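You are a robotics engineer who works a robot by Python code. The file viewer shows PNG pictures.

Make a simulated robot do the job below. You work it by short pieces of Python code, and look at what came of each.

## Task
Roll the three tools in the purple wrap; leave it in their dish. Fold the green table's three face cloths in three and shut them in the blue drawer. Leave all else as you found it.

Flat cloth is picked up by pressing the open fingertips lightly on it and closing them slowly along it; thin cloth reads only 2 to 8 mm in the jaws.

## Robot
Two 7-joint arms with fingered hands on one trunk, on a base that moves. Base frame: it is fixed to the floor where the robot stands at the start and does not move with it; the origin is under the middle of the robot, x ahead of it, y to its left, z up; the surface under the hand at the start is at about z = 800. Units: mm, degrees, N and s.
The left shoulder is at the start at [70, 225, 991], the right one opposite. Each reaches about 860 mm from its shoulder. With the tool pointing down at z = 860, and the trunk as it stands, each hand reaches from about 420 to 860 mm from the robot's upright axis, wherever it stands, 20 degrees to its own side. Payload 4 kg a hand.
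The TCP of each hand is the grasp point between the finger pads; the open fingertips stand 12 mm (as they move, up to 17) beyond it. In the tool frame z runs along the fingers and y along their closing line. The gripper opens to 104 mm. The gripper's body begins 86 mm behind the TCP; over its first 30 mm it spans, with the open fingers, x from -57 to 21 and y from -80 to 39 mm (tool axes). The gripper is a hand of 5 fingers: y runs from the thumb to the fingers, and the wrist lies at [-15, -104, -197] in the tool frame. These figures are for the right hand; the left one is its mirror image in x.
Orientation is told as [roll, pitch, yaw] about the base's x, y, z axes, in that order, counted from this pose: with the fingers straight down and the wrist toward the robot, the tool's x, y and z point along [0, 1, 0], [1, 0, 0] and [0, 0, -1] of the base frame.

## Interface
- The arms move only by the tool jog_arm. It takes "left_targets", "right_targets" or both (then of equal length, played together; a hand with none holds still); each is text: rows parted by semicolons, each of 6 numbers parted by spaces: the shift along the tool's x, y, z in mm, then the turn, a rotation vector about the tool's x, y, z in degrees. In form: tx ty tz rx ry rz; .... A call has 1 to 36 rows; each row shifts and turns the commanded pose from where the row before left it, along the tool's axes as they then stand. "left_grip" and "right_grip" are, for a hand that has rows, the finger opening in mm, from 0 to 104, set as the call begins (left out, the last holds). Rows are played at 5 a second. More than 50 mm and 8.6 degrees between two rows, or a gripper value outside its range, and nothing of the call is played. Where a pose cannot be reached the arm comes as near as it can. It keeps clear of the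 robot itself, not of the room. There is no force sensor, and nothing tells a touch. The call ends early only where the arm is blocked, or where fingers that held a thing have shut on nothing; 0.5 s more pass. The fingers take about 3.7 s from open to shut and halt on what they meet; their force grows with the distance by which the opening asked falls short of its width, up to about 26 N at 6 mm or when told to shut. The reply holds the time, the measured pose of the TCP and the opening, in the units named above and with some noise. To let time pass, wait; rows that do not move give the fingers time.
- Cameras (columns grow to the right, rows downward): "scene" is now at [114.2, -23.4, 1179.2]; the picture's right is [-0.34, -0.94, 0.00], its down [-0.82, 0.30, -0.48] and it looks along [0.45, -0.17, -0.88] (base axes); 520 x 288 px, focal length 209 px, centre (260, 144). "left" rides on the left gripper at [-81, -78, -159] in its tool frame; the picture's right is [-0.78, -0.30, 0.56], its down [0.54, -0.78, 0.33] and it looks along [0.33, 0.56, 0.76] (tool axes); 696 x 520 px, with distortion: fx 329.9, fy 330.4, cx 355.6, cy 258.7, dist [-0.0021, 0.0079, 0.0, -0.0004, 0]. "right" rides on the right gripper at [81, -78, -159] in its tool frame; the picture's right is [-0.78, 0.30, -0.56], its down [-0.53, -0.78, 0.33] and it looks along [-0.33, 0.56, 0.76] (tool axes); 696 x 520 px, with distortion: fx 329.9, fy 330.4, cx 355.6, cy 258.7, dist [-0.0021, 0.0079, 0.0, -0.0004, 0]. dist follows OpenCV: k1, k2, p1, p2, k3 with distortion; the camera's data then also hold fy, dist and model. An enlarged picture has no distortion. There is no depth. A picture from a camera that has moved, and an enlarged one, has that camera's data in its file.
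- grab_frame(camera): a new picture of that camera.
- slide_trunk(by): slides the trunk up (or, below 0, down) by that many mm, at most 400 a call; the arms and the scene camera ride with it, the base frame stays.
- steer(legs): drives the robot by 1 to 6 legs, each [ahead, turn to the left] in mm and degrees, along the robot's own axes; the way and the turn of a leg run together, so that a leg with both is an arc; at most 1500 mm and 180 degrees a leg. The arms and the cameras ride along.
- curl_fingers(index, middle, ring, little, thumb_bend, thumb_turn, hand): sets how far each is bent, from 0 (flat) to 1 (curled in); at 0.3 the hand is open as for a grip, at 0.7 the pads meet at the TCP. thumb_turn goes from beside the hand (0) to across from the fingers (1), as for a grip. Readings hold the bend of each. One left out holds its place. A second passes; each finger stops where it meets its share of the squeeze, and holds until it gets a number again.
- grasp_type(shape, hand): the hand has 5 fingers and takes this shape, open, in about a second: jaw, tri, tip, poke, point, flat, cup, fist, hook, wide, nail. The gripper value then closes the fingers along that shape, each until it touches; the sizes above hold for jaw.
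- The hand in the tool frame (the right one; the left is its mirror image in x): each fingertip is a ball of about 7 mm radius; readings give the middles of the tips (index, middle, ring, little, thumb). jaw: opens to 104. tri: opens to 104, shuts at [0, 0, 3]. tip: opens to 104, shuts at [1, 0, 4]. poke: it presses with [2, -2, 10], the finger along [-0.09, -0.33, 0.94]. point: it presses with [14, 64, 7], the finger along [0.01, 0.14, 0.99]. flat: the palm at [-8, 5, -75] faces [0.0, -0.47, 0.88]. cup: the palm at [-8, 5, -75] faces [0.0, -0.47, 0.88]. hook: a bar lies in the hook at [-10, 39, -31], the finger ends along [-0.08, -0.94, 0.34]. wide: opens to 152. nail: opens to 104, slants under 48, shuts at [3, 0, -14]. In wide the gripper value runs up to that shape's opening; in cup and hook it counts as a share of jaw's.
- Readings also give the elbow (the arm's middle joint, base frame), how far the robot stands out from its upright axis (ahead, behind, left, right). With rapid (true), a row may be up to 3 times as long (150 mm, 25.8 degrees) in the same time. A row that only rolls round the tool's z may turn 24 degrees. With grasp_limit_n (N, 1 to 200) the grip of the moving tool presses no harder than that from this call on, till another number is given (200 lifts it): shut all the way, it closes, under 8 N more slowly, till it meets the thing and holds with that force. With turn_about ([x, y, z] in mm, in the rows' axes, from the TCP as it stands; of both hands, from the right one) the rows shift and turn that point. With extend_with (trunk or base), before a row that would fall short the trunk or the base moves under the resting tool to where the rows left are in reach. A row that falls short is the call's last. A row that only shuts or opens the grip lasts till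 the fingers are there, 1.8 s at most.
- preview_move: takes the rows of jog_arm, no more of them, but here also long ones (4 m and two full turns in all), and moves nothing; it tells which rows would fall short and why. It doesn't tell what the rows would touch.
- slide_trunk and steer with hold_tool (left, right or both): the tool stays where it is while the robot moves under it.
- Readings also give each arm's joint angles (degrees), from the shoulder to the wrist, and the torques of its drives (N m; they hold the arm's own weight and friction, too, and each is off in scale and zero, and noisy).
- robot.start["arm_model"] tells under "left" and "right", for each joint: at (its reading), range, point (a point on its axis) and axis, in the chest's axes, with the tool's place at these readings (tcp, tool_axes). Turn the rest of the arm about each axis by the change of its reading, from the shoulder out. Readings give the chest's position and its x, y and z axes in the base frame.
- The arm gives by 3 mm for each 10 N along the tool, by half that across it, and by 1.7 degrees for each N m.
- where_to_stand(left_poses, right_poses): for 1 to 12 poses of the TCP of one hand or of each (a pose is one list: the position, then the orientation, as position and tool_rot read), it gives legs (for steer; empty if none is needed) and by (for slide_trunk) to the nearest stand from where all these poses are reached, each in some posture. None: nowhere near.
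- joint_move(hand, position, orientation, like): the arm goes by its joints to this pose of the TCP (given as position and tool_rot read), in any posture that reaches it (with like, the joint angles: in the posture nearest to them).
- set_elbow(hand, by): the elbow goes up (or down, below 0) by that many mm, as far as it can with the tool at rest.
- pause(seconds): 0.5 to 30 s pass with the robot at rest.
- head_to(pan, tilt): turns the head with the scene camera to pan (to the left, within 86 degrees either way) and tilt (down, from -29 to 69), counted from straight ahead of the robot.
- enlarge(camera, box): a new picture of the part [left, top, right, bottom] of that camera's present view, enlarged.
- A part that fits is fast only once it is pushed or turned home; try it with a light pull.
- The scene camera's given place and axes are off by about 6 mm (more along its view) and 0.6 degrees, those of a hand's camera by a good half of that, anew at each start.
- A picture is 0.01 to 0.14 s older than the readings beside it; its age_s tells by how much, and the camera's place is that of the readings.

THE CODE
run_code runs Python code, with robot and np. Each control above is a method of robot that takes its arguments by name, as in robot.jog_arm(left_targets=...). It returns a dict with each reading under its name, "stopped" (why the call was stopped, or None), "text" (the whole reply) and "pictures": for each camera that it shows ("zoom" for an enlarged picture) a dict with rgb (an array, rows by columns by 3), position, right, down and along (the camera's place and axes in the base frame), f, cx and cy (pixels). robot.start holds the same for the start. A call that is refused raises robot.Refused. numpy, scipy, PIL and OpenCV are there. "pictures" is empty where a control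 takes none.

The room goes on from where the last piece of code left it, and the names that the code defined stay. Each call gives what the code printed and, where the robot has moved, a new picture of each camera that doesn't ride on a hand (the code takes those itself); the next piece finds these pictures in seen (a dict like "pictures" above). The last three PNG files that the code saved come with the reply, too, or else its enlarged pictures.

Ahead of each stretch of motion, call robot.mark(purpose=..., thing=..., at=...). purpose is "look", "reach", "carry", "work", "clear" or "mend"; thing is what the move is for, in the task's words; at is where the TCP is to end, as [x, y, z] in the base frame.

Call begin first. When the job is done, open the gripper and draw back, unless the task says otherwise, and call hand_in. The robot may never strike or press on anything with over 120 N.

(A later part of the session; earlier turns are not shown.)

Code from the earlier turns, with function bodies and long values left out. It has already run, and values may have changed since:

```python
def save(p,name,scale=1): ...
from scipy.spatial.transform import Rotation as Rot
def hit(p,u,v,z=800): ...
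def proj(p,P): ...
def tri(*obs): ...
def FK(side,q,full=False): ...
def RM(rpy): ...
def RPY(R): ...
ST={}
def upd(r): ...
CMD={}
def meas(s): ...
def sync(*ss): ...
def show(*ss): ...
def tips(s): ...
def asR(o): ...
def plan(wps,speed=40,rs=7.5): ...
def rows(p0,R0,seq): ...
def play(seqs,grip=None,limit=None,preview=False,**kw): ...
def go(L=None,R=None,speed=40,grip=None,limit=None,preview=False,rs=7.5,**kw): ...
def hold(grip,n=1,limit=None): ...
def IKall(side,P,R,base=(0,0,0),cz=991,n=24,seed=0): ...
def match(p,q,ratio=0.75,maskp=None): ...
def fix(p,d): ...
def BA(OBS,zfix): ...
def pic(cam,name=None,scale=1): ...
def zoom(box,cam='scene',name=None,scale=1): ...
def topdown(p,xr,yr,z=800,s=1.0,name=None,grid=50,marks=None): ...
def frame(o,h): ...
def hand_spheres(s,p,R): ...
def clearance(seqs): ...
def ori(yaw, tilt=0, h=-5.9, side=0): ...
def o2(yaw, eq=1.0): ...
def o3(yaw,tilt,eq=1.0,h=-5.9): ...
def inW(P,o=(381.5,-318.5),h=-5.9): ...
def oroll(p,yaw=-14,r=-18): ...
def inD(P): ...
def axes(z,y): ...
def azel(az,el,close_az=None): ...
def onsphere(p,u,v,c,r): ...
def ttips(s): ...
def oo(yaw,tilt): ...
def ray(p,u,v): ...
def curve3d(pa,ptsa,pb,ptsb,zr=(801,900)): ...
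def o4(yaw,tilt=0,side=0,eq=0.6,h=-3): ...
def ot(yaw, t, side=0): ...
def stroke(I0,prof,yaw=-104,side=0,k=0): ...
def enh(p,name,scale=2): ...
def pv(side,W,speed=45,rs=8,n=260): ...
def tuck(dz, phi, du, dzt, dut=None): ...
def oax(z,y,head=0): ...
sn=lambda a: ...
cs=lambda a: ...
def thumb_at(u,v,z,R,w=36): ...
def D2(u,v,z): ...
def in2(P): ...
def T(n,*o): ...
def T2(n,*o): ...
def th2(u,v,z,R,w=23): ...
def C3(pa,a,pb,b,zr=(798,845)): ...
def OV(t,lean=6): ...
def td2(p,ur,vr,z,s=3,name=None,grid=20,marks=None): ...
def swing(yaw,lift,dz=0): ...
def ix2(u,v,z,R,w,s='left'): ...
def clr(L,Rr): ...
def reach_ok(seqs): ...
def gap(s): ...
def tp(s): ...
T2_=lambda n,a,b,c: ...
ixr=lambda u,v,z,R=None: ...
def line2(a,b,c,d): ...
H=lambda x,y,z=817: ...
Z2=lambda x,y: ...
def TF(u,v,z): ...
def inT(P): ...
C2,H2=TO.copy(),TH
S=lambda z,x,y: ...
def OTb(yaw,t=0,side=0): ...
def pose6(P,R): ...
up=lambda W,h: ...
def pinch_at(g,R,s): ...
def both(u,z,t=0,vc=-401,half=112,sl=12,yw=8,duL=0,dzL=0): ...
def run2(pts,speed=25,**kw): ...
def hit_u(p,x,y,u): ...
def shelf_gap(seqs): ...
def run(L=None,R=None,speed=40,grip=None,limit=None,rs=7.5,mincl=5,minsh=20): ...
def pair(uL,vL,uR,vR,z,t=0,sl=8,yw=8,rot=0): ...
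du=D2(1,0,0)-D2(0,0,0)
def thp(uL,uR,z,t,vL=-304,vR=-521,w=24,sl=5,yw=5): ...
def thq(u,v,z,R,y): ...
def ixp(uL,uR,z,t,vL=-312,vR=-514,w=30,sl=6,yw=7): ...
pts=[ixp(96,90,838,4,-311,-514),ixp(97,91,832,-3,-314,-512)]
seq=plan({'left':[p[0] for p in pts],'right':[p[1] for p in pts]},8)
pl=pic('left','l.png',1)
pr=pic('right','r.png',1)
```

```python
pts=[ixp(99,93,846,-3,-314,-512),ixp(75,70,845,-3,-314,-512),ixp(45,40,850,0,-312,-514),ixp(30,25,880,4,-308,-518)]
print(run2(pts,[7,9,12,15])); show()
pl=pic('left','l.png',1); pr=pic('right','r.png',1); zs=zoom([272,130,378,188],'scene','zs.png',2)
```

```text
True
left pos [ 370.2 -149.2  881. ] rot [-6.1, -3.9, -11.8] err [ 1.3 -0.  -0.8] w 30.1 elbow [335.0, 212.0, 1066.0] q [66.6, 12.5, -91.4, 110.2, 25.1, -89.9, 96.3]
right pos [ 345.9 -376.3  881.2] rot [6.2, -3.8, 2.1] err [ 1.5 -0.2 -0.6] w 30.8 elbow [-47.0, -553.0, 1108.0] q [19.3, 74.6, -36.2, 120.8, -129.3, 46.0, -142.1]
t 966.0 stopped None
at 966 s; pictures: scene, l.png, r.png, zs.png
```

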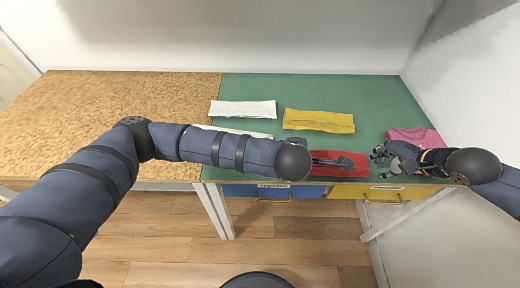

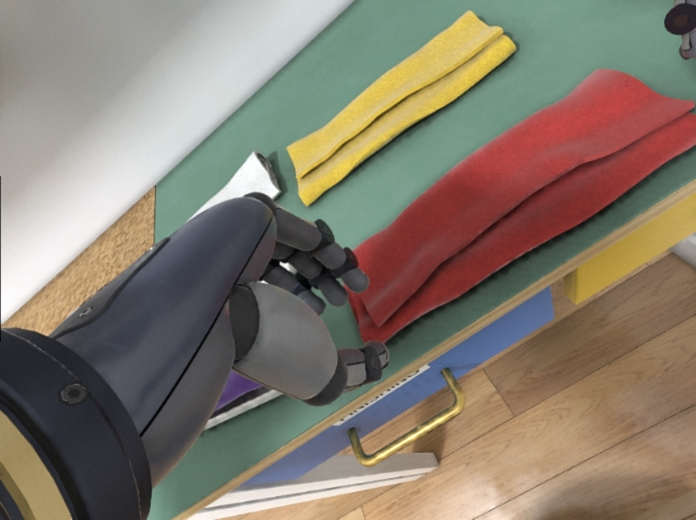

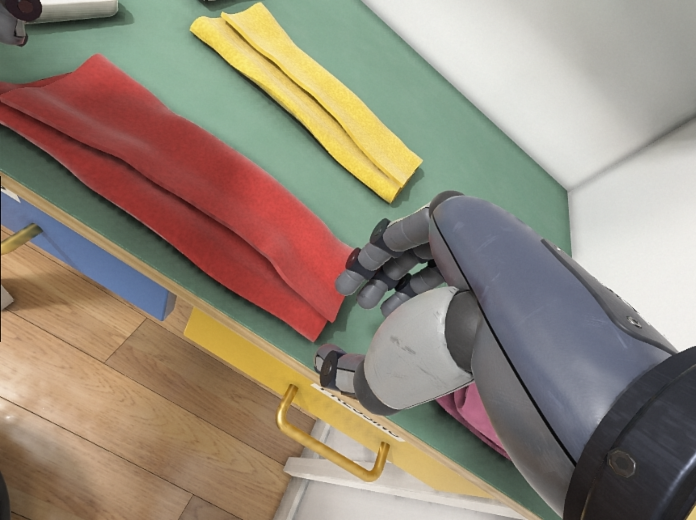

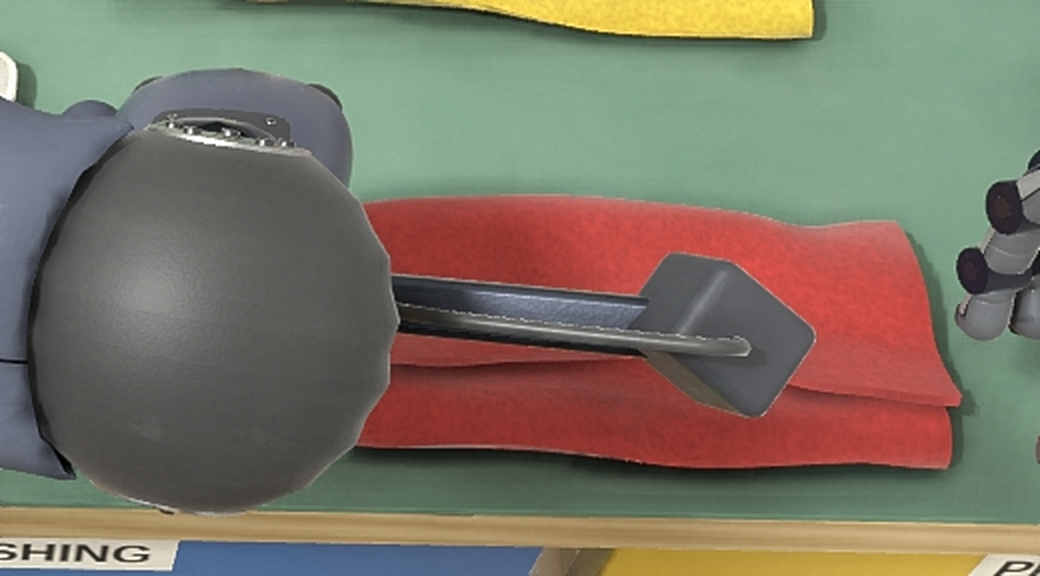

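```python
td2(pl,(-10,140),(-560,-250),818,2.8,'tl.png'); td2(pr,(-10,340),(-570,-240),820,2.4,'tr.png')
zr=zoom([270,230,370,350],'right','zr.png')
T('hL',(pl,358,462),); 
```

```text
hL [ 277.2 -175.  1004.1] [0.0] [ -80.9 -332.5 1004.1]
at 966 s; pictures: tl.png, tr.png, zr.png
```

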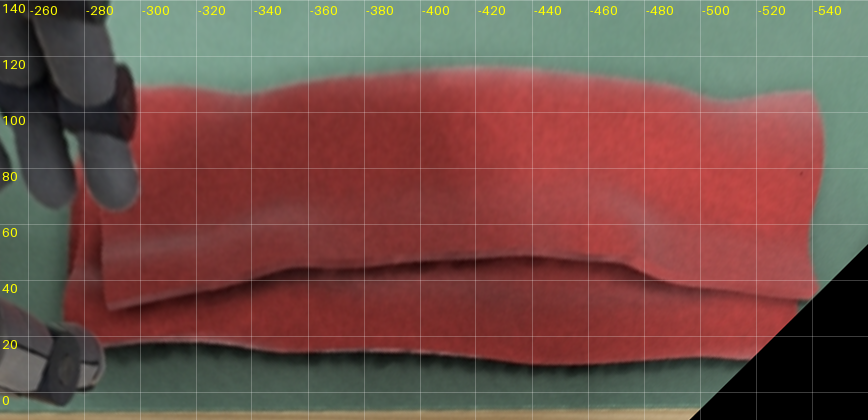

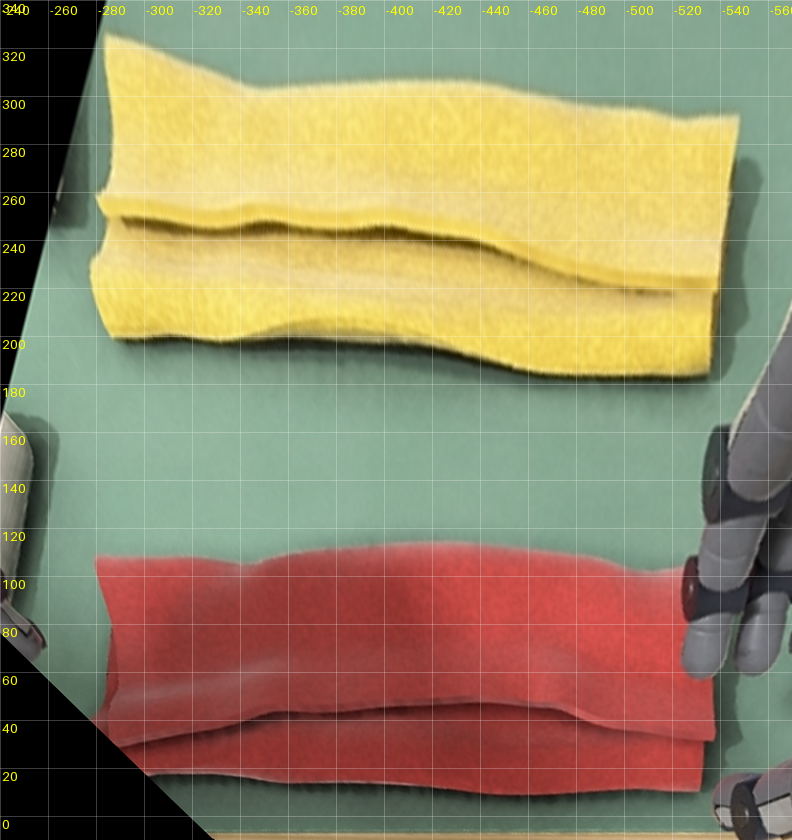

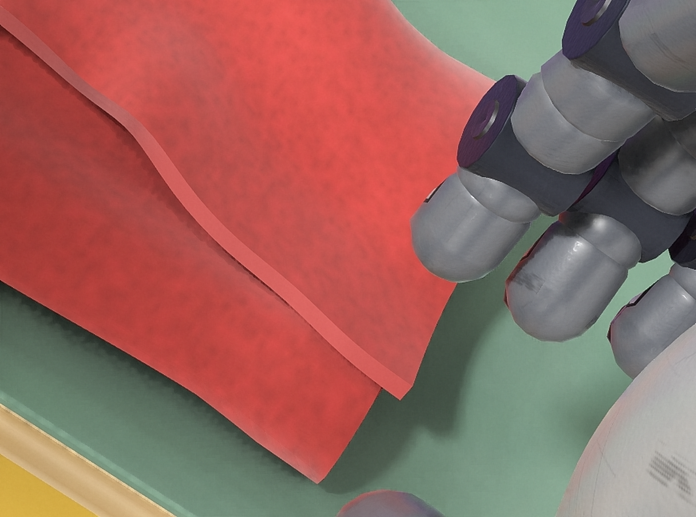

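```python
zl=zoom([320,340,500,480],'left','zl.png'); zr=zoom([0,170,200,330],'right','zr.png'); zs=zoom([215,178,335,212],'scene','zs.png',2)
```

```text
at 966 s; pictures: zl.png, zr.png, zs.png
```

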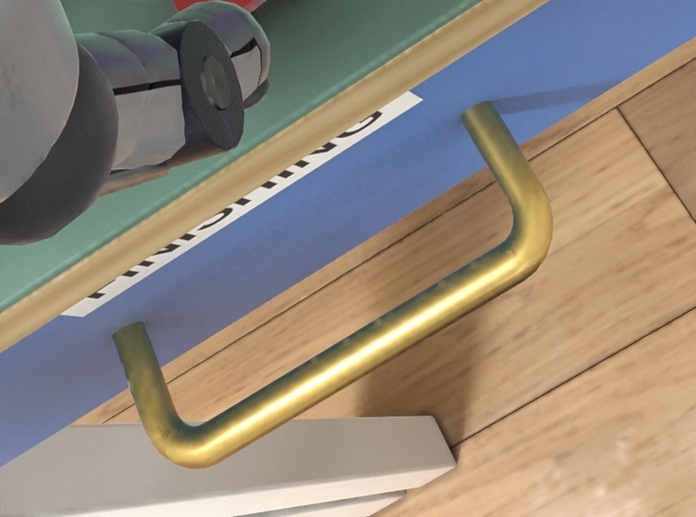

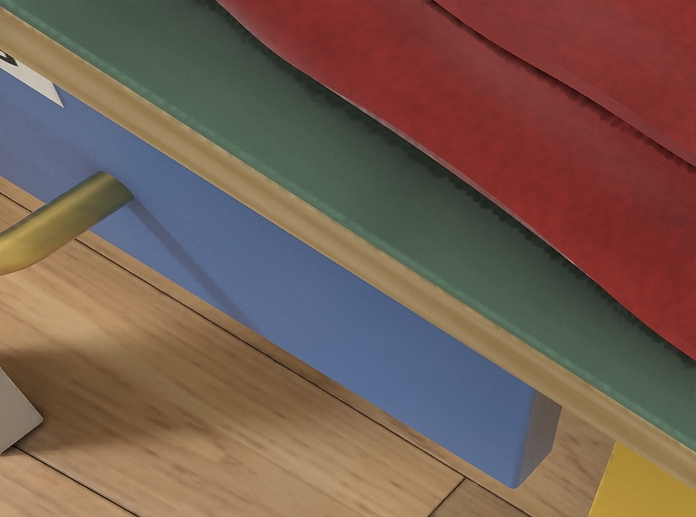

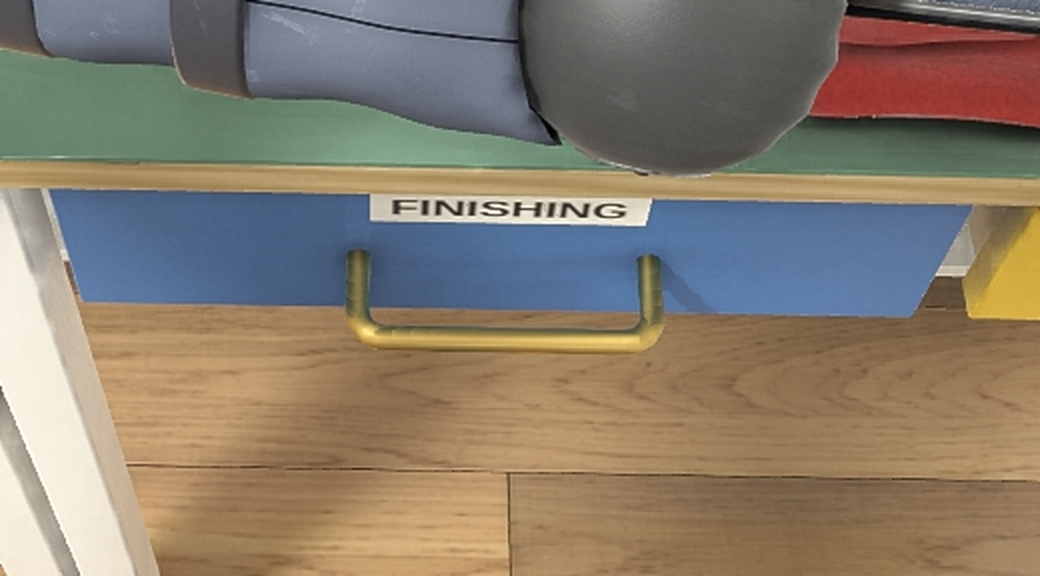

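```python
T('postL',(zl,128,333),S(zs,358,258)); T('postR',(zl,477,112),S(zs,649,263),(zr,116,188))
T('cornL',(zl,186,455),S(zs,363,337)); T('cornR',(zl,538,252),S(zs,651,341))
T('faceBR',(zr,514,488),S(zs,910,317));
```

```text
postL [382.3 -27.2 698.5] [0.3, 0.3] [  11.2 -176.2  698.5]
postR [ 373.9 -147.5  696. ] [0.6, 0.2, 0.6] [  13.1 -296.8  696. ]
cornL [348.2 -27.5 696.7] [0.8, 0.8] [ -22.8 -179.5  696.7]
cornR [ 334.8 -141.   708.3] [0.2, 0.2] [ -26.4 -293.7  708.3]
faceBR [ 366.  -268.2  642.4] [0.3, 0.3] [  15.6 -417.7  642.4]
at 966 s; pictures: none, as the robot has not moved
```

```python
robot.mark(purpose='reach',thing='blue drawer',at=[float(x) for x in D2(-18,-222,689)])
r=upd(robot.steer(legs=[[-152,4.5]])); print(r['stopped']); sync(); show()
for s in ('left','right'): print(s,np.round(in2(meas(s)[0]),1),gap(s))
def basepose():
    c=np.array(ST['chest position']); a=ST['chest axes'][0]
    return np.round(in2(c),1), round(float(np.degrees(np.arctan2(a[1],a[0]))-H2),1)
print(basepose())
ps=pic('scene','s.png',2); pl=pic('left','l.png',1)
```

```text
None
left pos [229.6 -96.3 881.7] rot [-6.1, -3.9, -7.5] err [0. 0. 0.] w 30.1 elbow [169.0, 261.0, 1066.0] q [66.6, 12.5, -91.4, 110.1, 25.1, -89.8, 96.3]
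right pos [ 222.4 -324.4  882.1] rot [6.2, -3.9, 6.4] err [0. 0. 0.] w 30.8 elbow [-154.0, -530.0, 1108.0] q [19.3, 74.6, -36.3, 120.7, -129.2, 46.0, -142.2]
t 967.8 stopped None
left [-135.1 -258.2  881.7] 44.8
right [-122.7 -486.   882.1] 45.6
(array([-597.9, -182.9, 1196.6]), -0.2)
at 968 s; pictures: scene, s.png, l.png
```

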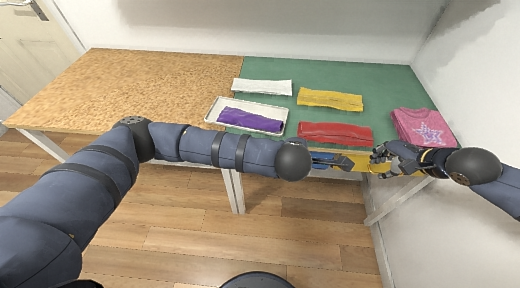

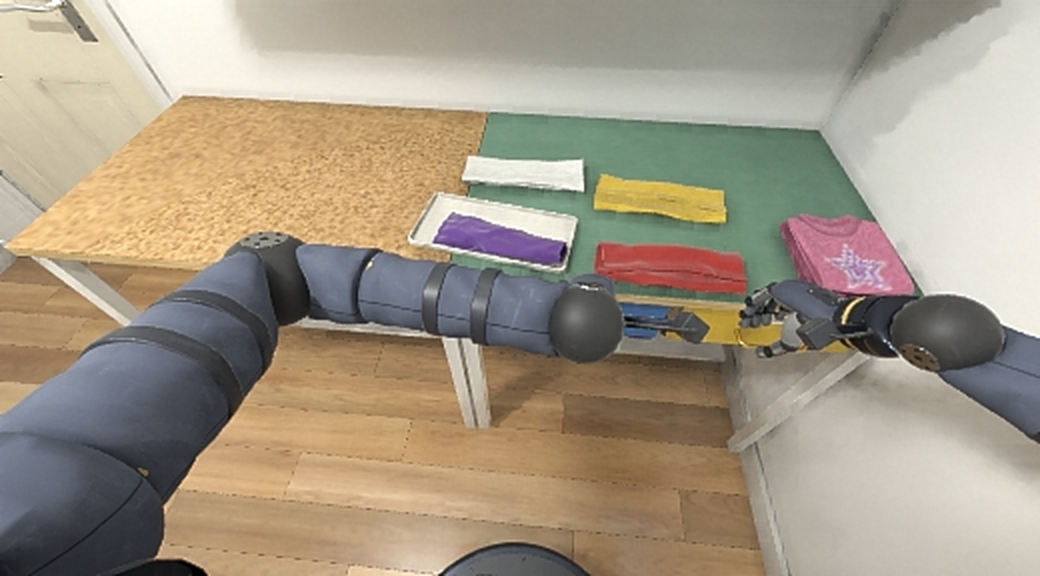

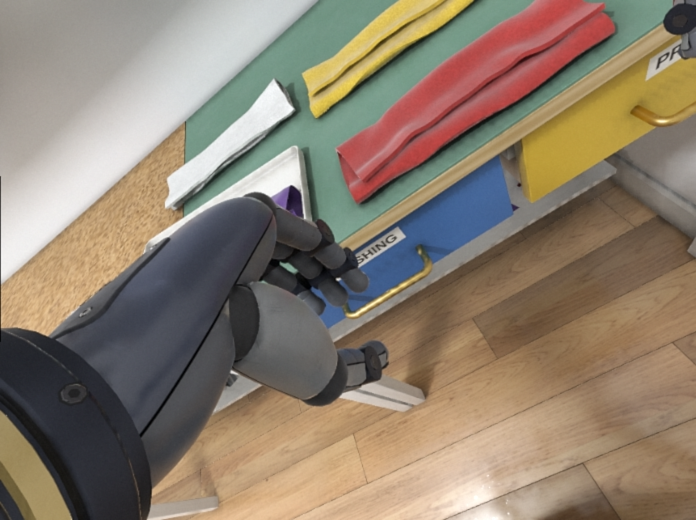

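```python
def hbar(u,t,yaw=2,depth=10,v=-222,z=697):
    R=OTb(yaw,t,0); return (D2(u,v,z)+R@np.array([0,0,depth]),R)
HL=(D2(20,-290,925),OTb(-14,12,-5))
Rw=[(D2(-130,-370,825),OTb(6,22,3)),hbar(-24,40,2,-42),hbar(-24,40,2,10)]
Lw=[(D2(-50,-272,915),OTb(-10,8,-5)),HL,HL]
pull=[hbar(-70,38),hbar(-170,28),hbar(-300,14,5)]
seq=plan({'left':Lw+[HL]*3,'right':Rw+pull},30); print(clearance(seq),reach_ok(seq))
```

```text
PREVIEW: right hand would fall short: row 4, 5, 6, 7, 8, 9, 10, 11, 19, 20, 21, 22 (row 4: joint 5, 7 at its end (1 is at the shoulder); short by 20.0 mm and 3.0 degrees; another posture of the arm reaches the last pose; with extend_with the robot looks for a place from which the rows are in reach)
[35, 35, 57, 88, 82, 77, 78, 87, 99, 111, 119, 130, 136, 152, 167, 183, 196, 211, 227, 245, 263, 282] False
at 968 s; pictures: scene
```

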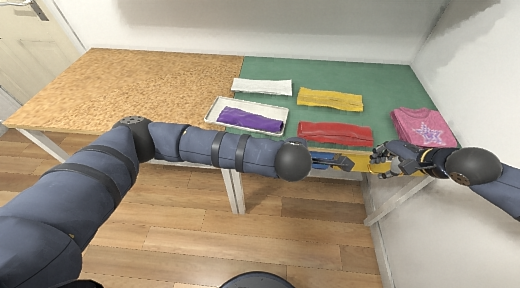

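```python
AM=robot.start['arm_model']
def fkc(s,q,all_=False):
    m=AM[s]; R=np.eye(3); t=np.zeros(3); pts=[]; ax=[]
    for i in range(7):
        a=np.array(m['axis'][i]); a=a/np.linalg.norm(a); p=np.array(m['point'][i])
        pts.append(R@p+t); ax.append(R@a)
        Ri=Rot.from_rotvec(a*np.radians(q[i]-m['at'][i])).as_matrix()
        t=t+R@(p-Ri@p); R=R@Ri
    P=R@np.array(m['tcp'])+t; O=R@np.array(m['tool_axes']).T
    return (P,O,np.array(pts),np.array(ax)) if all_ else (P,O)
def chest(u=None,v=None,z=None,h=None):
    if u is None: return np.array(ST['chest position']),np.array(ST['chest axes']).T
    return D2(u,v,z),Rot.from_euler('z',h+H2,degrees=True).as_matrix()
def ikq(s,W,q0,C=None,it=80,center=0.0):
    c,A=C if C is not None else chest(); Pt=A.T@(W[0]-c); Ot=A.T@W[1]
    rg=np.array(AM[s]['range']); q=np.array(q0,float); mid=rg.mean(1); hw=(rg[:,1]-rg[:,0])/2
    for k in range(it):
        P,O,pts,ax=fkc(s,q,True)
        e=np.r_[(Pt-P)/300,Rot.from_matrix(Ot@O.T).as_rotvec()]
        J=np.r_[np.cross(ax,P-pts).T/300,ax.T]
        Ji=J.T@np.linalg.inv(J@J.T+1e-3*np.eye(6)); dq=Ji@e
        if center and k<it-15: dq+=(np.eye(7)-Ji@J)@(-center*((q-mid)/hw)**3)
        dq*=min(1,0.25/np.abs(dq).max()+1e-9); q=np.clip(q+np.degrees(dq),rg[:,0],rg[:,1])
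        if not center and np.linalg.norm(e)<1e-4: break
    P,O,pts,ax=fkc(s,q,True)
    return q,float(np.linalg.norm(Pt-P)),float(np.degrees(Rot.from_matrix(Ot@O.T).magnitude())),in2(c+A@pts[3])
for s in ('left','right'):
    c,A=chest(); P,O=fkc(s,ST[s+'_joint angles']); print(s,(c+A@P-meas(s)[0]).round(1),np.degrees(Rot.from_matrix(A@O@meas(s)[1].T).magnitude()).round(2))
qR=np.array(ST['right_joint angles']); qF=qR.copy(); qF[4]+=180; qF[5]*=-1; qF[6]+=180
def trace(s,Ws,q0,C=None,center=0.15):
    q=q0
    for nm,W in Ws:
        q,e,a,el=ikq(s,W,q,C,center=center); print(f'{nm:12s}',q.round(0),round(e,1),round(a,1),np.round(el))
Ws=[('now',CMD['right']),('h-24',hbar(-24,40)),('h-170',hbar(-170,28)),('h-300',hbar(-300,14,5)),('red',(D2(35,-505,815),OTb(12,12,3))),('redup',(D2(0,-450,930),OTb(12,15,3))),('lay',(D2(-60,-337,680),OTb(12,10,2))),('lay2',(D2(-160,-337,680),OTb(12,0,2)))]
print('same'); trace('right',Ws,qR); print('flip'); trace('right',Ws,qF)
```

```text
left [-0.  -0.2  0.2] 0.09
right [-0.3 -0.  -0.1] 0.08
same
now          [  38.   79.  -59.  121. -130.   41. -136.] 0.0 0.0 [-471. -729. 1139.]
h-24         [  69.   -8. -147.   72. -164.   79.  -23.] 28.6 21.0 [-229. -355. 1067.]
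h-170        [  71.   -7. -147.   98. -164.   93.  -23.] 34.0 12.5 [-224. -360. 1077.]
h-300        [  68.   -7. -147.  113. -164.   99.  -24.] 32.4 8.1 [-233. -359. 1057.]
red          [  65.   58.  -92.   84. -132.   20. -138.] 0.0 0.0 [-356. -678. 1116.]
redup        [  66.   65.  -79.  107. -138.   40. -131.] 0.0 0.0 [-383. -699. 1135.]
lay          [  18.   32.  -48.   90. -164.   40. -135.] 28.9 10.6 [-429. -572.  928.]
lay2         [  26.   45.  -72.  106. -164.   51. -115.] 28.7 9.3 [-414. -628.  978.]
flip
now          [ 22.  75. -40. 121.  51. -45.  39.] 0.0 0.0 [-480. -725. 1114.]
h-24         [ 15.  10. -53.  70. -71. -42. 101.] 0.0 0.0 [-432. -447.  883.]
h-170        [ -4.  16. -52.  97. -57. -51.  79.] 0.0 0.0 [-537. -483.  875.]
h-300        [-15.  22. -57. 113. -48. -61.  69.] 0.0 0.0 [-601. -516.  892.]
red          [ 35.  51. -46.  84.  51. -36.  15.] 0.0 0.0 [-392. -656. 1026.]
redup        [ 38.  57. -43. 107.  43. -51.  33.] 0.0 0.0 [-399. -678. 1057.]
lay          [ 17.  31. -47.  90.   6. -40.  43.] 0.0 0.0 [-432. -568.  924.]
lay2         [  9.  38. -48. 105.   8. -53.  45.] 0.0 0.0 [-473. -597.  932.]
at 968 s; pictures: none, as the robot has not moved
```

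```python
def jpath(s,q0,q1,n=20):
    c,A=chest(); out=[]
    for f in np.linspace(0,1,n+1):
        P,O=fkc(s,q0+(q1-q0)*f); out.append((c+A@P,A@O))
    return out
def report(s,path,other):
    for W in path[::2]:
        sp=hand_spheres(s,*W); o=hand_spheres('left' if s=='right' else 'right',*other)
        cl=min(np.linalg.norm(a-b)-ra-rb for a,ra in sp for b,rb in o)
        tb=min(np.hypot(max(0-in2(a)[0],0),max(in2(a)[2]-800,0))-ra for a,ra in sp)
        print(np.round(in2(W[0])),'other',round(cl),'table',round(tb))
PRE=hbar(-24,40,2,-75)
q1,e,a,el=ikq('right',PRE,[15,10,-53,70,-71,-42,101],center=0.15); print(q1.round(0),e,a,el.round(0))
report('right',jpath('right',qR,q1),HL)
```

```text
[  6.  14. -50.  94. -62. -47.  83.] 2.8457214390443806e-13 2.490660869788484e-14 [-484. -476.  876.]
[-123. -486.  882.] other 103 table 121
[-117. -410.  882.] other 71 table 105
[-105. -351.  900.] other 67 table 96
[ -87. -316.  922.] other 51 table 91
[ -66. -302.  935.] other 24 table 88
[ -45. -301.  932.] other 15 table 86
[ -31. -303.  910.] other 21 table 81
[ -27. -298.  873.] other 37 table 60
[ -34. -283.  831.] other 55 table 30
[ -50. -257.  789.] other 76 table 34
[ -72. -224.  754.] other 112 table 43
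at 968 s; pictures: none, as the robot has not moved
```

```python
HL=(D2(10,-165,950),OTb(-12,10,-5))
PRE=hbar(-24,40,2,-88)
q1,e,a,el=ikq('right',PRE,q1,center=0.15); print(q1.round(0)); report('right',jpath('right',qR,q1),HL)
robot.mark(purpose='clear',thing='blue drawer',at=[float(x) for x in HL[0]])
print(run([HL],None,45))
print(pose6(*PRE))
```

```text
[  4.  15. -50.  97. -61. -48.  80.]
[-123. -486.  882.] other 202 table 121
[-119. -408.  883.] other 177 table 107
[-109. -348.  902.] other 181 table 99
[ -92. -312.  926.] other 146 table 97
[ -72. -297.  941.] other 121 table 96
[ -53. -297.  939.] other 111 table 95
[ -39. -299.  919.] other 95 table 92
[ -35. -295.  883.] other 86 table 72
[ -42. -281.  841.] other 88 table 43
[ -58. -256.  800.] other 103 table 42
[ -81. -224.  764.] other 132 table 52
True
[286.8525435984535, -66.90672509819515, 764.4119109944701, 0.0, -40.0, -2.91382563218317]
at 969 s; pictures: scene
```

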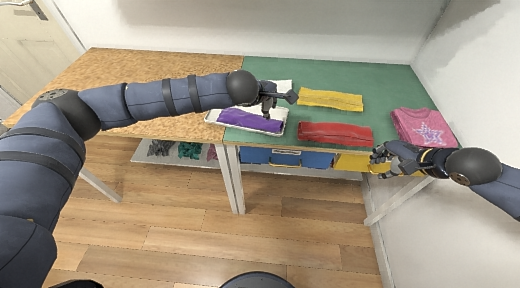

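```python
PRE=(PRE[0]-35*du,PRE[1])
q1,e,a,el=ikq('right',PRE,q1,center=0.15); print(q1.round(0),e); report('right',jpath('right',np.array(ST['right_joint angles']),q1),CMD['left'])
p6=pose6(*PRE)
robot.mark(purpose='reach',thing='blue drawer',at=[float(x) for x in hbar(-24,40)[0]])
r=upd(robot.joint_move(hand='right',position=p6[:3],orientation=p6[3:],like=[float(x) for x in q1])); print(r['stopped']); sync('right'); show()
ps=pic('scene','s.png',2); pr=pic('right','r.png',1); pl=pic('left','l.png',1)
```

```text
[ -0.  17. -51. 102. -64. -51.  81.] 2.3437142008433856e-13
[-122. -486.  881.] other 202 table 120
[-121. -406.  880.] other 176 table 106
[-116. -344.  898.] other 180 table 101
[-104. -306.  921.] other 149 table 101
[ -88. -290.  936.] other 125 table 103
[ -72. -289.  934.] other 114 table 105
[ -61. -291.  914.] other 106 table 104
[ -61. -288.  880.] other 100 table 83
[ -71. -276.  838.] other 104 table 65
[ -90. -253.  798.] other 121 table 74
[-116. -224.  764.] other 152 table 87
None
left pos [383.2 -15.7 949.3] rot [-5.0, -9.9, -16.7] err [ 1.1  0.2 -0.7] w 30.1 elbow [169.0, 351.0, 1129.0] q [76.8, 28.7, -85.9, 100.2, 37.1, -64.3, 70.6]
right pos [251.9 -64.  764.7] rot [-0.2, -39.8, -2.8] err [0. 0. 0.] w 30.8 elbow [-177.0, -284.0, 873.0] q [-1.8, 15.2, -48.8, 101.9, -64.6, -48.8, 79.2]
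t 974.0 stopped None
at 974 s; pictures: scene, s.png, r.png, l.png
```

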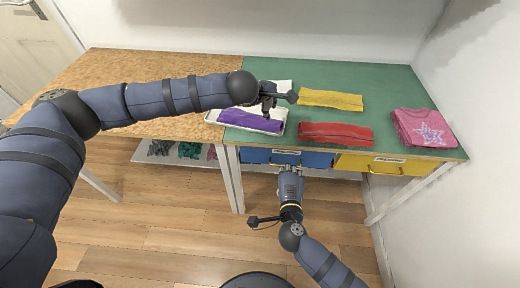

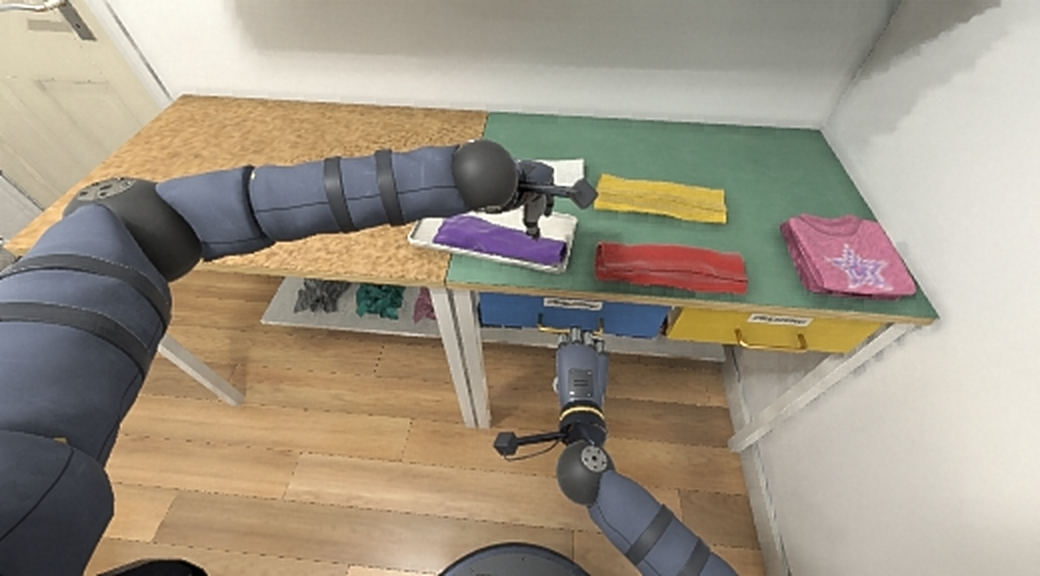

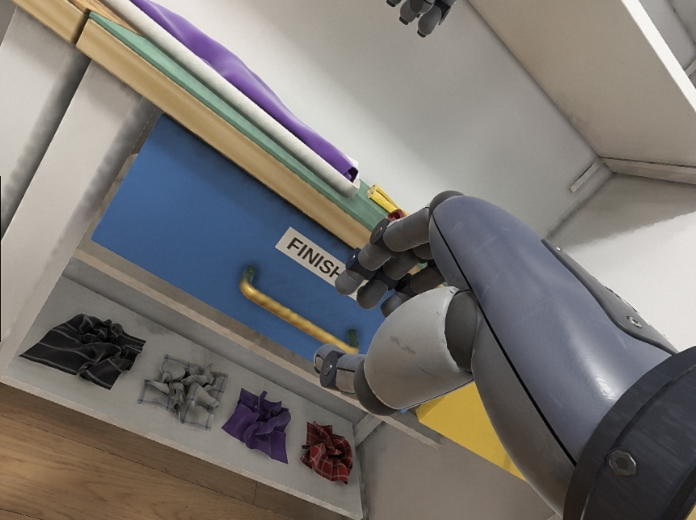

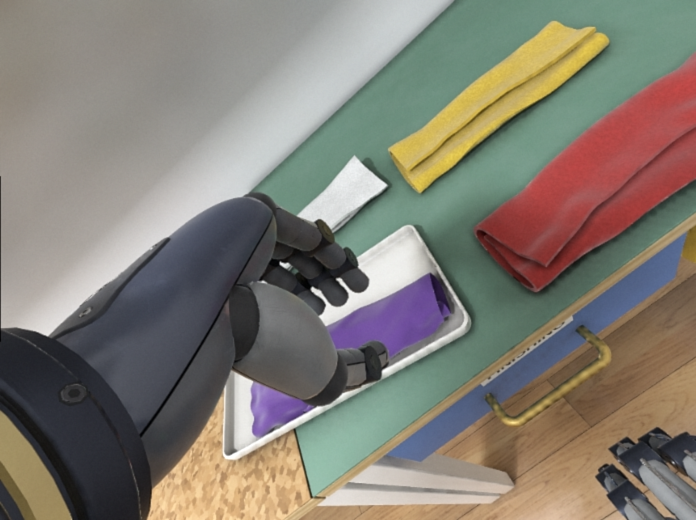

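```python
T('postL',(pr,251,268),(pl,489,397)); T('cornL',(pr,244,290),(pl,510,424)); T('postR',(pr,353,332),(pl,581,329))
G=hbar(-24,40,2,10)
seq=plan({'right':[hbar(-24,40,2,-35),G]+pull},25); print(reach_ok(seq))
print(run(None,[hbar(-24,40,2,-35),G],[25,12],grip={'right':26})); show('right'); tp('right')
zr=zoom([200,210,440,400],'right','zr.png'); zl=zoom([460,290,690,480],'left','zl.png')
```

```text
postL [380.7 -27.9 701.9] [0.8, 0.8] [   9.6 -177.1  701.9]
cornL [350.3 -27.2 696.4] [0.8, 0.8] [ -20.7 -179.   696.4]
postR [ 372.  -147.3  700.8] [0.4, 0.4] [  11.2 -296.8  700.8]
True
True
right pos [349.9 -69.4 689.6] rot [0.2, -39.9, -3.0] err [0.1 0.7 0.3] w 23.6 elbow [-93.0, -248.0, 878.0] q [12.4, 7.5, -47.8, 70.5, -74.2, -38.9, 99.6]
t 975.8 stopped None
right [[0.7, -214.9, 699.0], [0.5, -230.7, 698.7], [-1.3, -247.7, 703.2], [-6.3, -262.7, 714.2], [-31.4, -221.6, 674.4]] gap 41.0
at 976 s; pictures: scene, zr.png, zl.png
```

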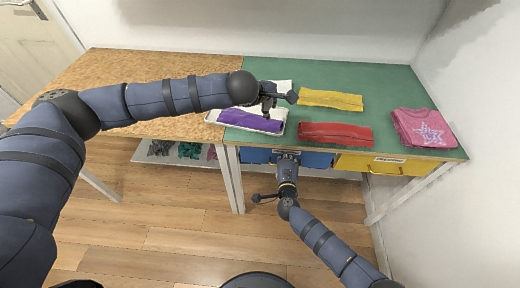

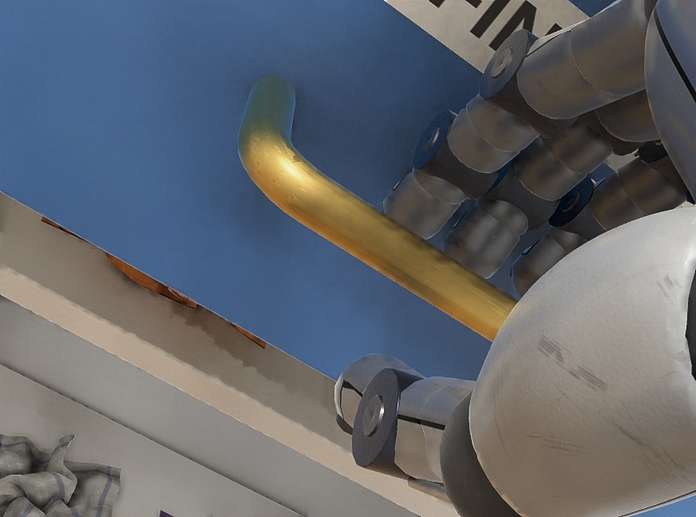

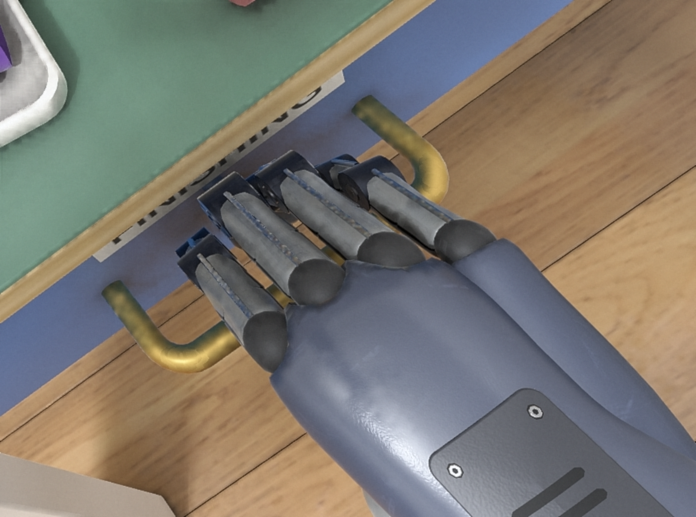

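```python
hold({'right':0},6,26); show('right'); tp('right')
robot.mark(purpose='work',thing='blue drawer',at=[float(x) for x in hbar(-290,14,5)[0]])
print(run(None,[hbar(-60,38)],9)); show('right'); tp('right')
pl=pic('left','l.png',1); zr=zoom([200,210,440,400],'right','zr.png')
```

```text
right pos [350.9 -69.2 688.2] rot [-0.3, -39.8, -2.3] err [ 1.1  0.9 -1.1] w 0.0 elbow [-92.0, -248.0, 878.0] q [12.6, 7.6, -47.9, 70.3, -74.1, -38.6, 99.3]
t 978.0 stopped None
right [[-12.1, -216.3, 688.5], [-14.6, -231.5, 686.1], [-13.8, -248.3, 689.1], [-13.8, -263.1, 704.0], [-17.8, -221.0, 684.4]] gap 8.5
True
right pos [317.3 -67.4 687.8] rot [-0.3, -38.1, -2.3] err [ 3.7 -0.4 -1.3] w 0.0 elbow [-121.0, -256.0, 873.0] q [7.7, 9.4, -47.6, 77.4, -71.3, -40.2, 94.2]
t 979.5 stopped None
right [[-45.3, -214.7, 687.3], [-48.3, -232.6, 685.6], [-47.5, -248.5, 688.7], [-47.0, -264.2, 703.5], [-51.5, -222.1, 684.0]] gap 10.2
at 979 s; pictures: scene, l.png, zr.png
```

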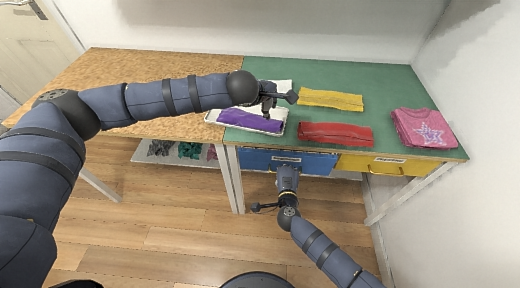

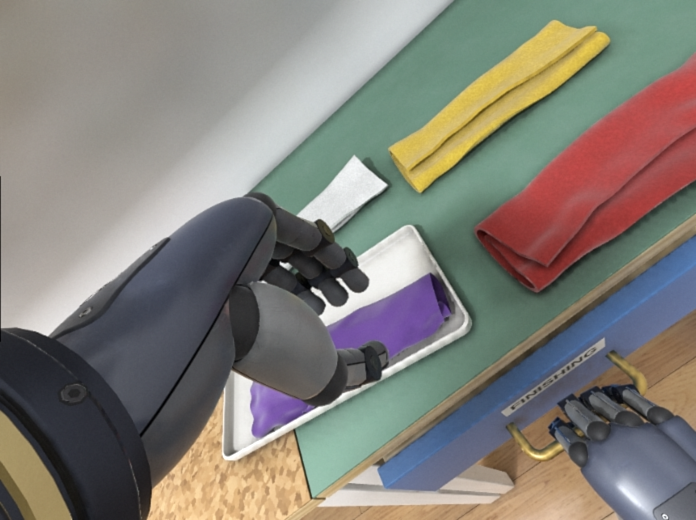

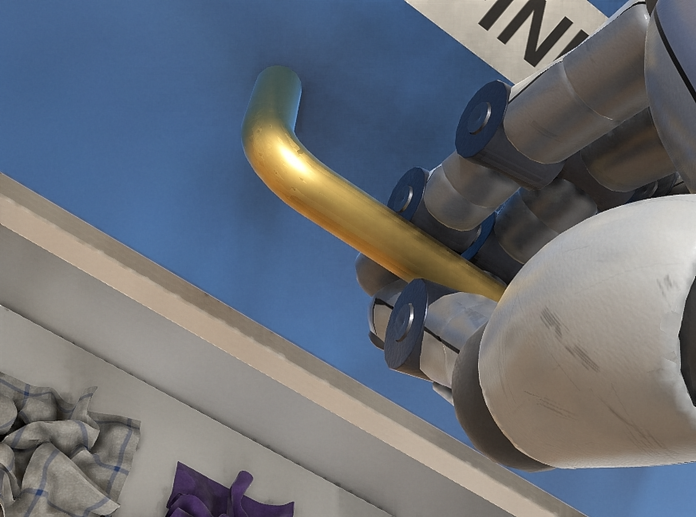

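```python
print(run(None,[hbar(-130,33,z=696),hbar(-215,26,z=696)],18)); show('right'); tp('right')
ps=pic('scene','s.png',2); pl=pic('left','l.png',1)
```

```text
True
right pos [161.1 -53.8 686.3] rot [-0.2, -26.2, -2.5] err [ 3.7 -0.2 -0.7] w 0.0 elbow [-230.0, -282.0, 878.0] q [-11.1, 15.7, -50.3, 101.5, -60.1, -50.6, 76.9]
t 981.7 stopped None
right [[-201.9, -215.4, 684.5], [-205.6, -232.4, 683.9], [-204.2, -248.4, 686.9], [-201.9, -263.0, 701.3], [-209.0, -221.9, 682.9]] gap 9.8
at 982 s; pictures: scene, s.png, l.png
```

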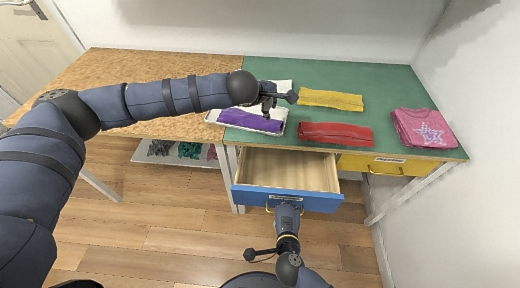

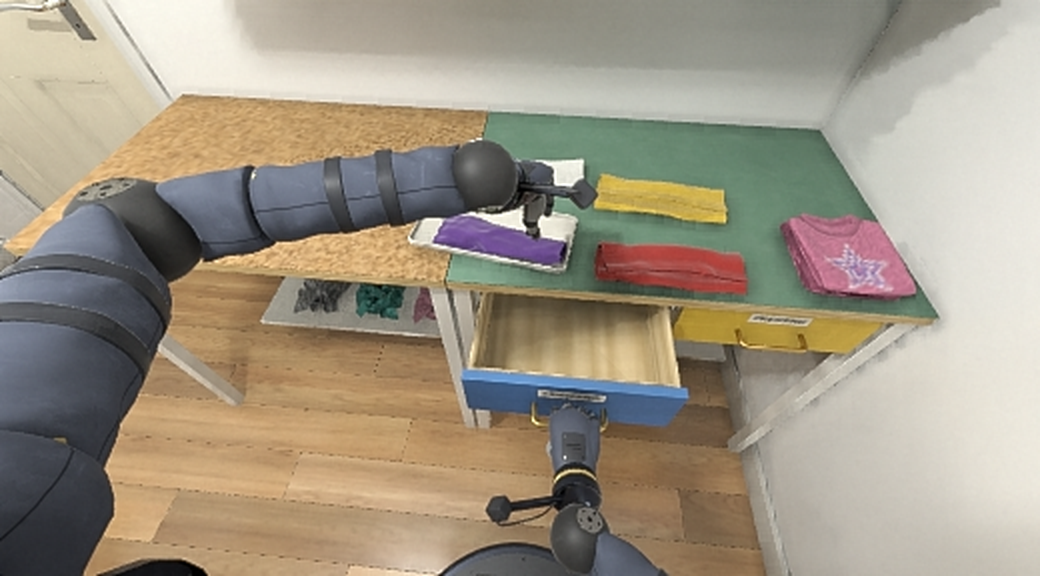

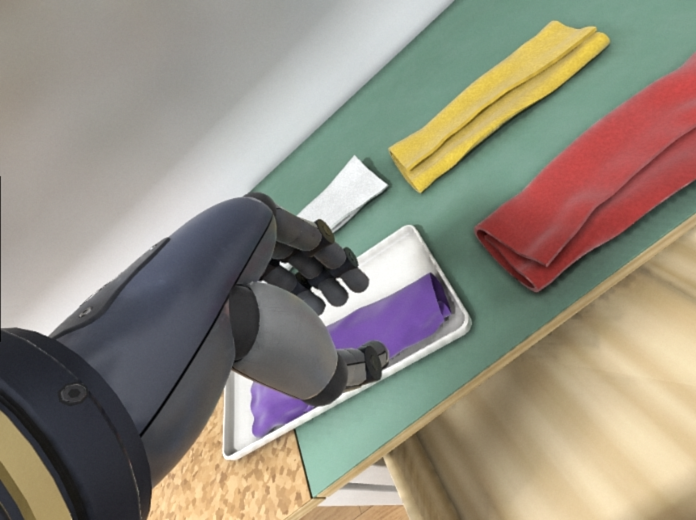

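```python
for u_,t_,yw_ in ((-262,21,4),(-308,15,6)):
    ok=run(None,[hbar(u_,t_,yw_,z=696)],12); e=meas('right')[0]-CMD['right'][0]; print(u_,ok,e.round(1),gap('right'))
    if not ok or e@du>6: break
show('right'); tp('right')
ps=pic('scene','s.png',2); zs=zoom([215,138,365,221],'scene','zs.png',2)
```

```text
-262 True [ 4.  -0.2 -1.4] 10.0
-308 True [ 3.6 -0.5 -2.1] 10.6
right pos [ 66.6 -45.9 684.2] rot [0.0, -15.1, 1.2] err [ 3.6 -0.5 -2.1] w 0.0 elbow [-274.0, -307.0, 896.0] q [-19.0, 21.0, -54.1, 112.4, -51.1, -56.4, 68.0]
t 984.3 stopped None
right [[-295.4, -214.3, 681.8], [-300.3, -232.6, 681.6], [-298.0, -248.7, 684.5], [-291.6, -263.8, 697.6], [-302.5, -222.2, 682.5]] gap 10.6
at 984 s; pictures: scene, s.png, zs.png
```

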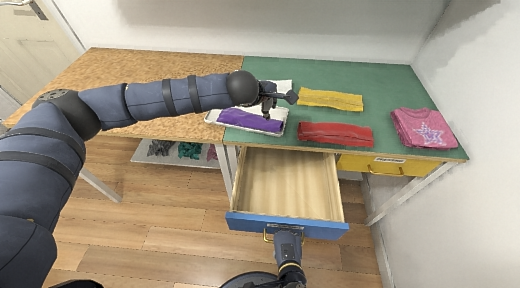

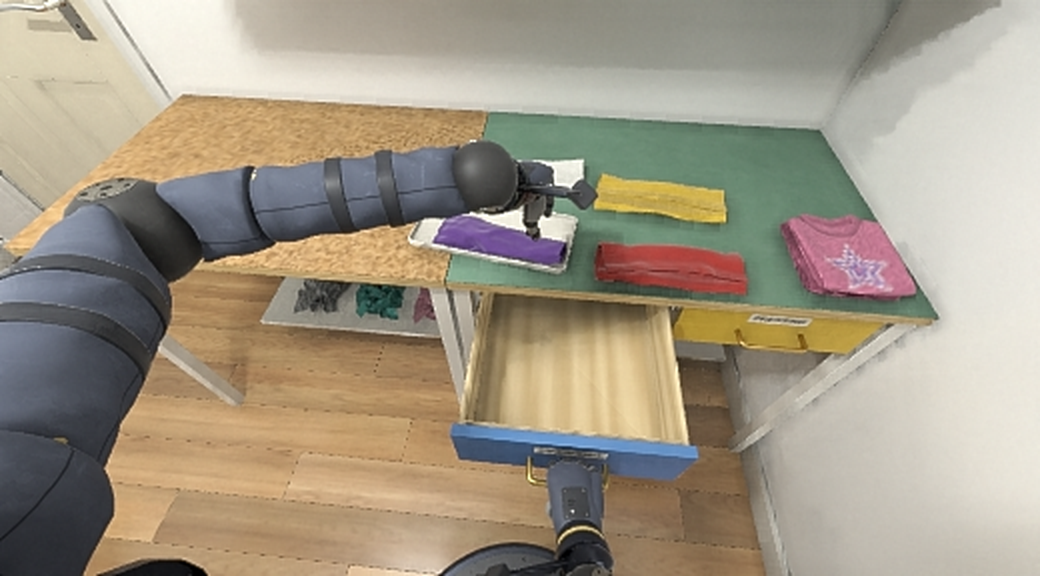

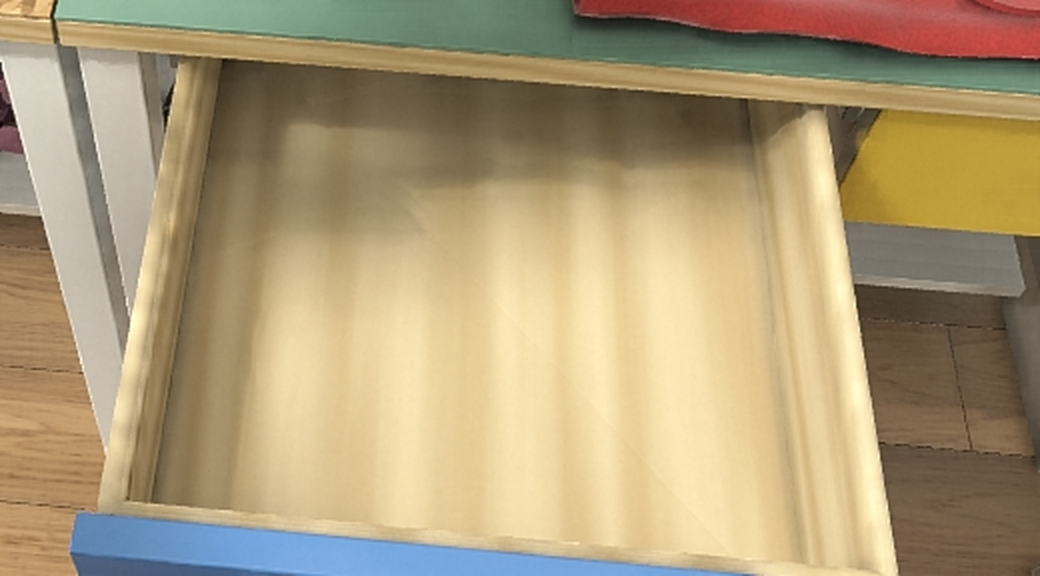

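```python
hv=hbar(-304,15,6,z=696); robot.mark(purpose='clear',thing='blue drawer',at=[float(x) for x in D2(-285,-262,850)])
play({'right':[hv]*4},{'right':20})
Rw=[hbar(-304,15,6,-28,z=696),(D2(-318,-232,790),OTb(8,12,2)),(D2(-280,-275,860),OTb(10,10,3))]
print(run(None,Rw,[14,25,35])); show('right')
ps=pic('scene','s.png',2); pr=pic('right','r.png',1); zs=zoom([215,138,365,241],'scene','zs.png',2)
```

```text
PREVIEW: right hand would fall short: row 7, 8, 9 (row 7: the arm would meet the robot's body; short by 6.0 mm and 0.0 degrees; the last pose is in reach with the trunk moved by 50.0 mm; with extend_with the robot looks for a place from which the rows are in reach)
False
right pos [ 62.5 -45.3 683.4] rot [0.3, -15.1, 0.8] err [-4.5  0.4 -2.9] w 16.4 elbow [-276.0, -306.0, 897.0] q [-19.3, 20.9, -54.2, 112.3, -51.5, -56.4, 68.5]
t 985.5 stopped None
at 986 s; pictures: scene, s.png, r.png, zs.png
```

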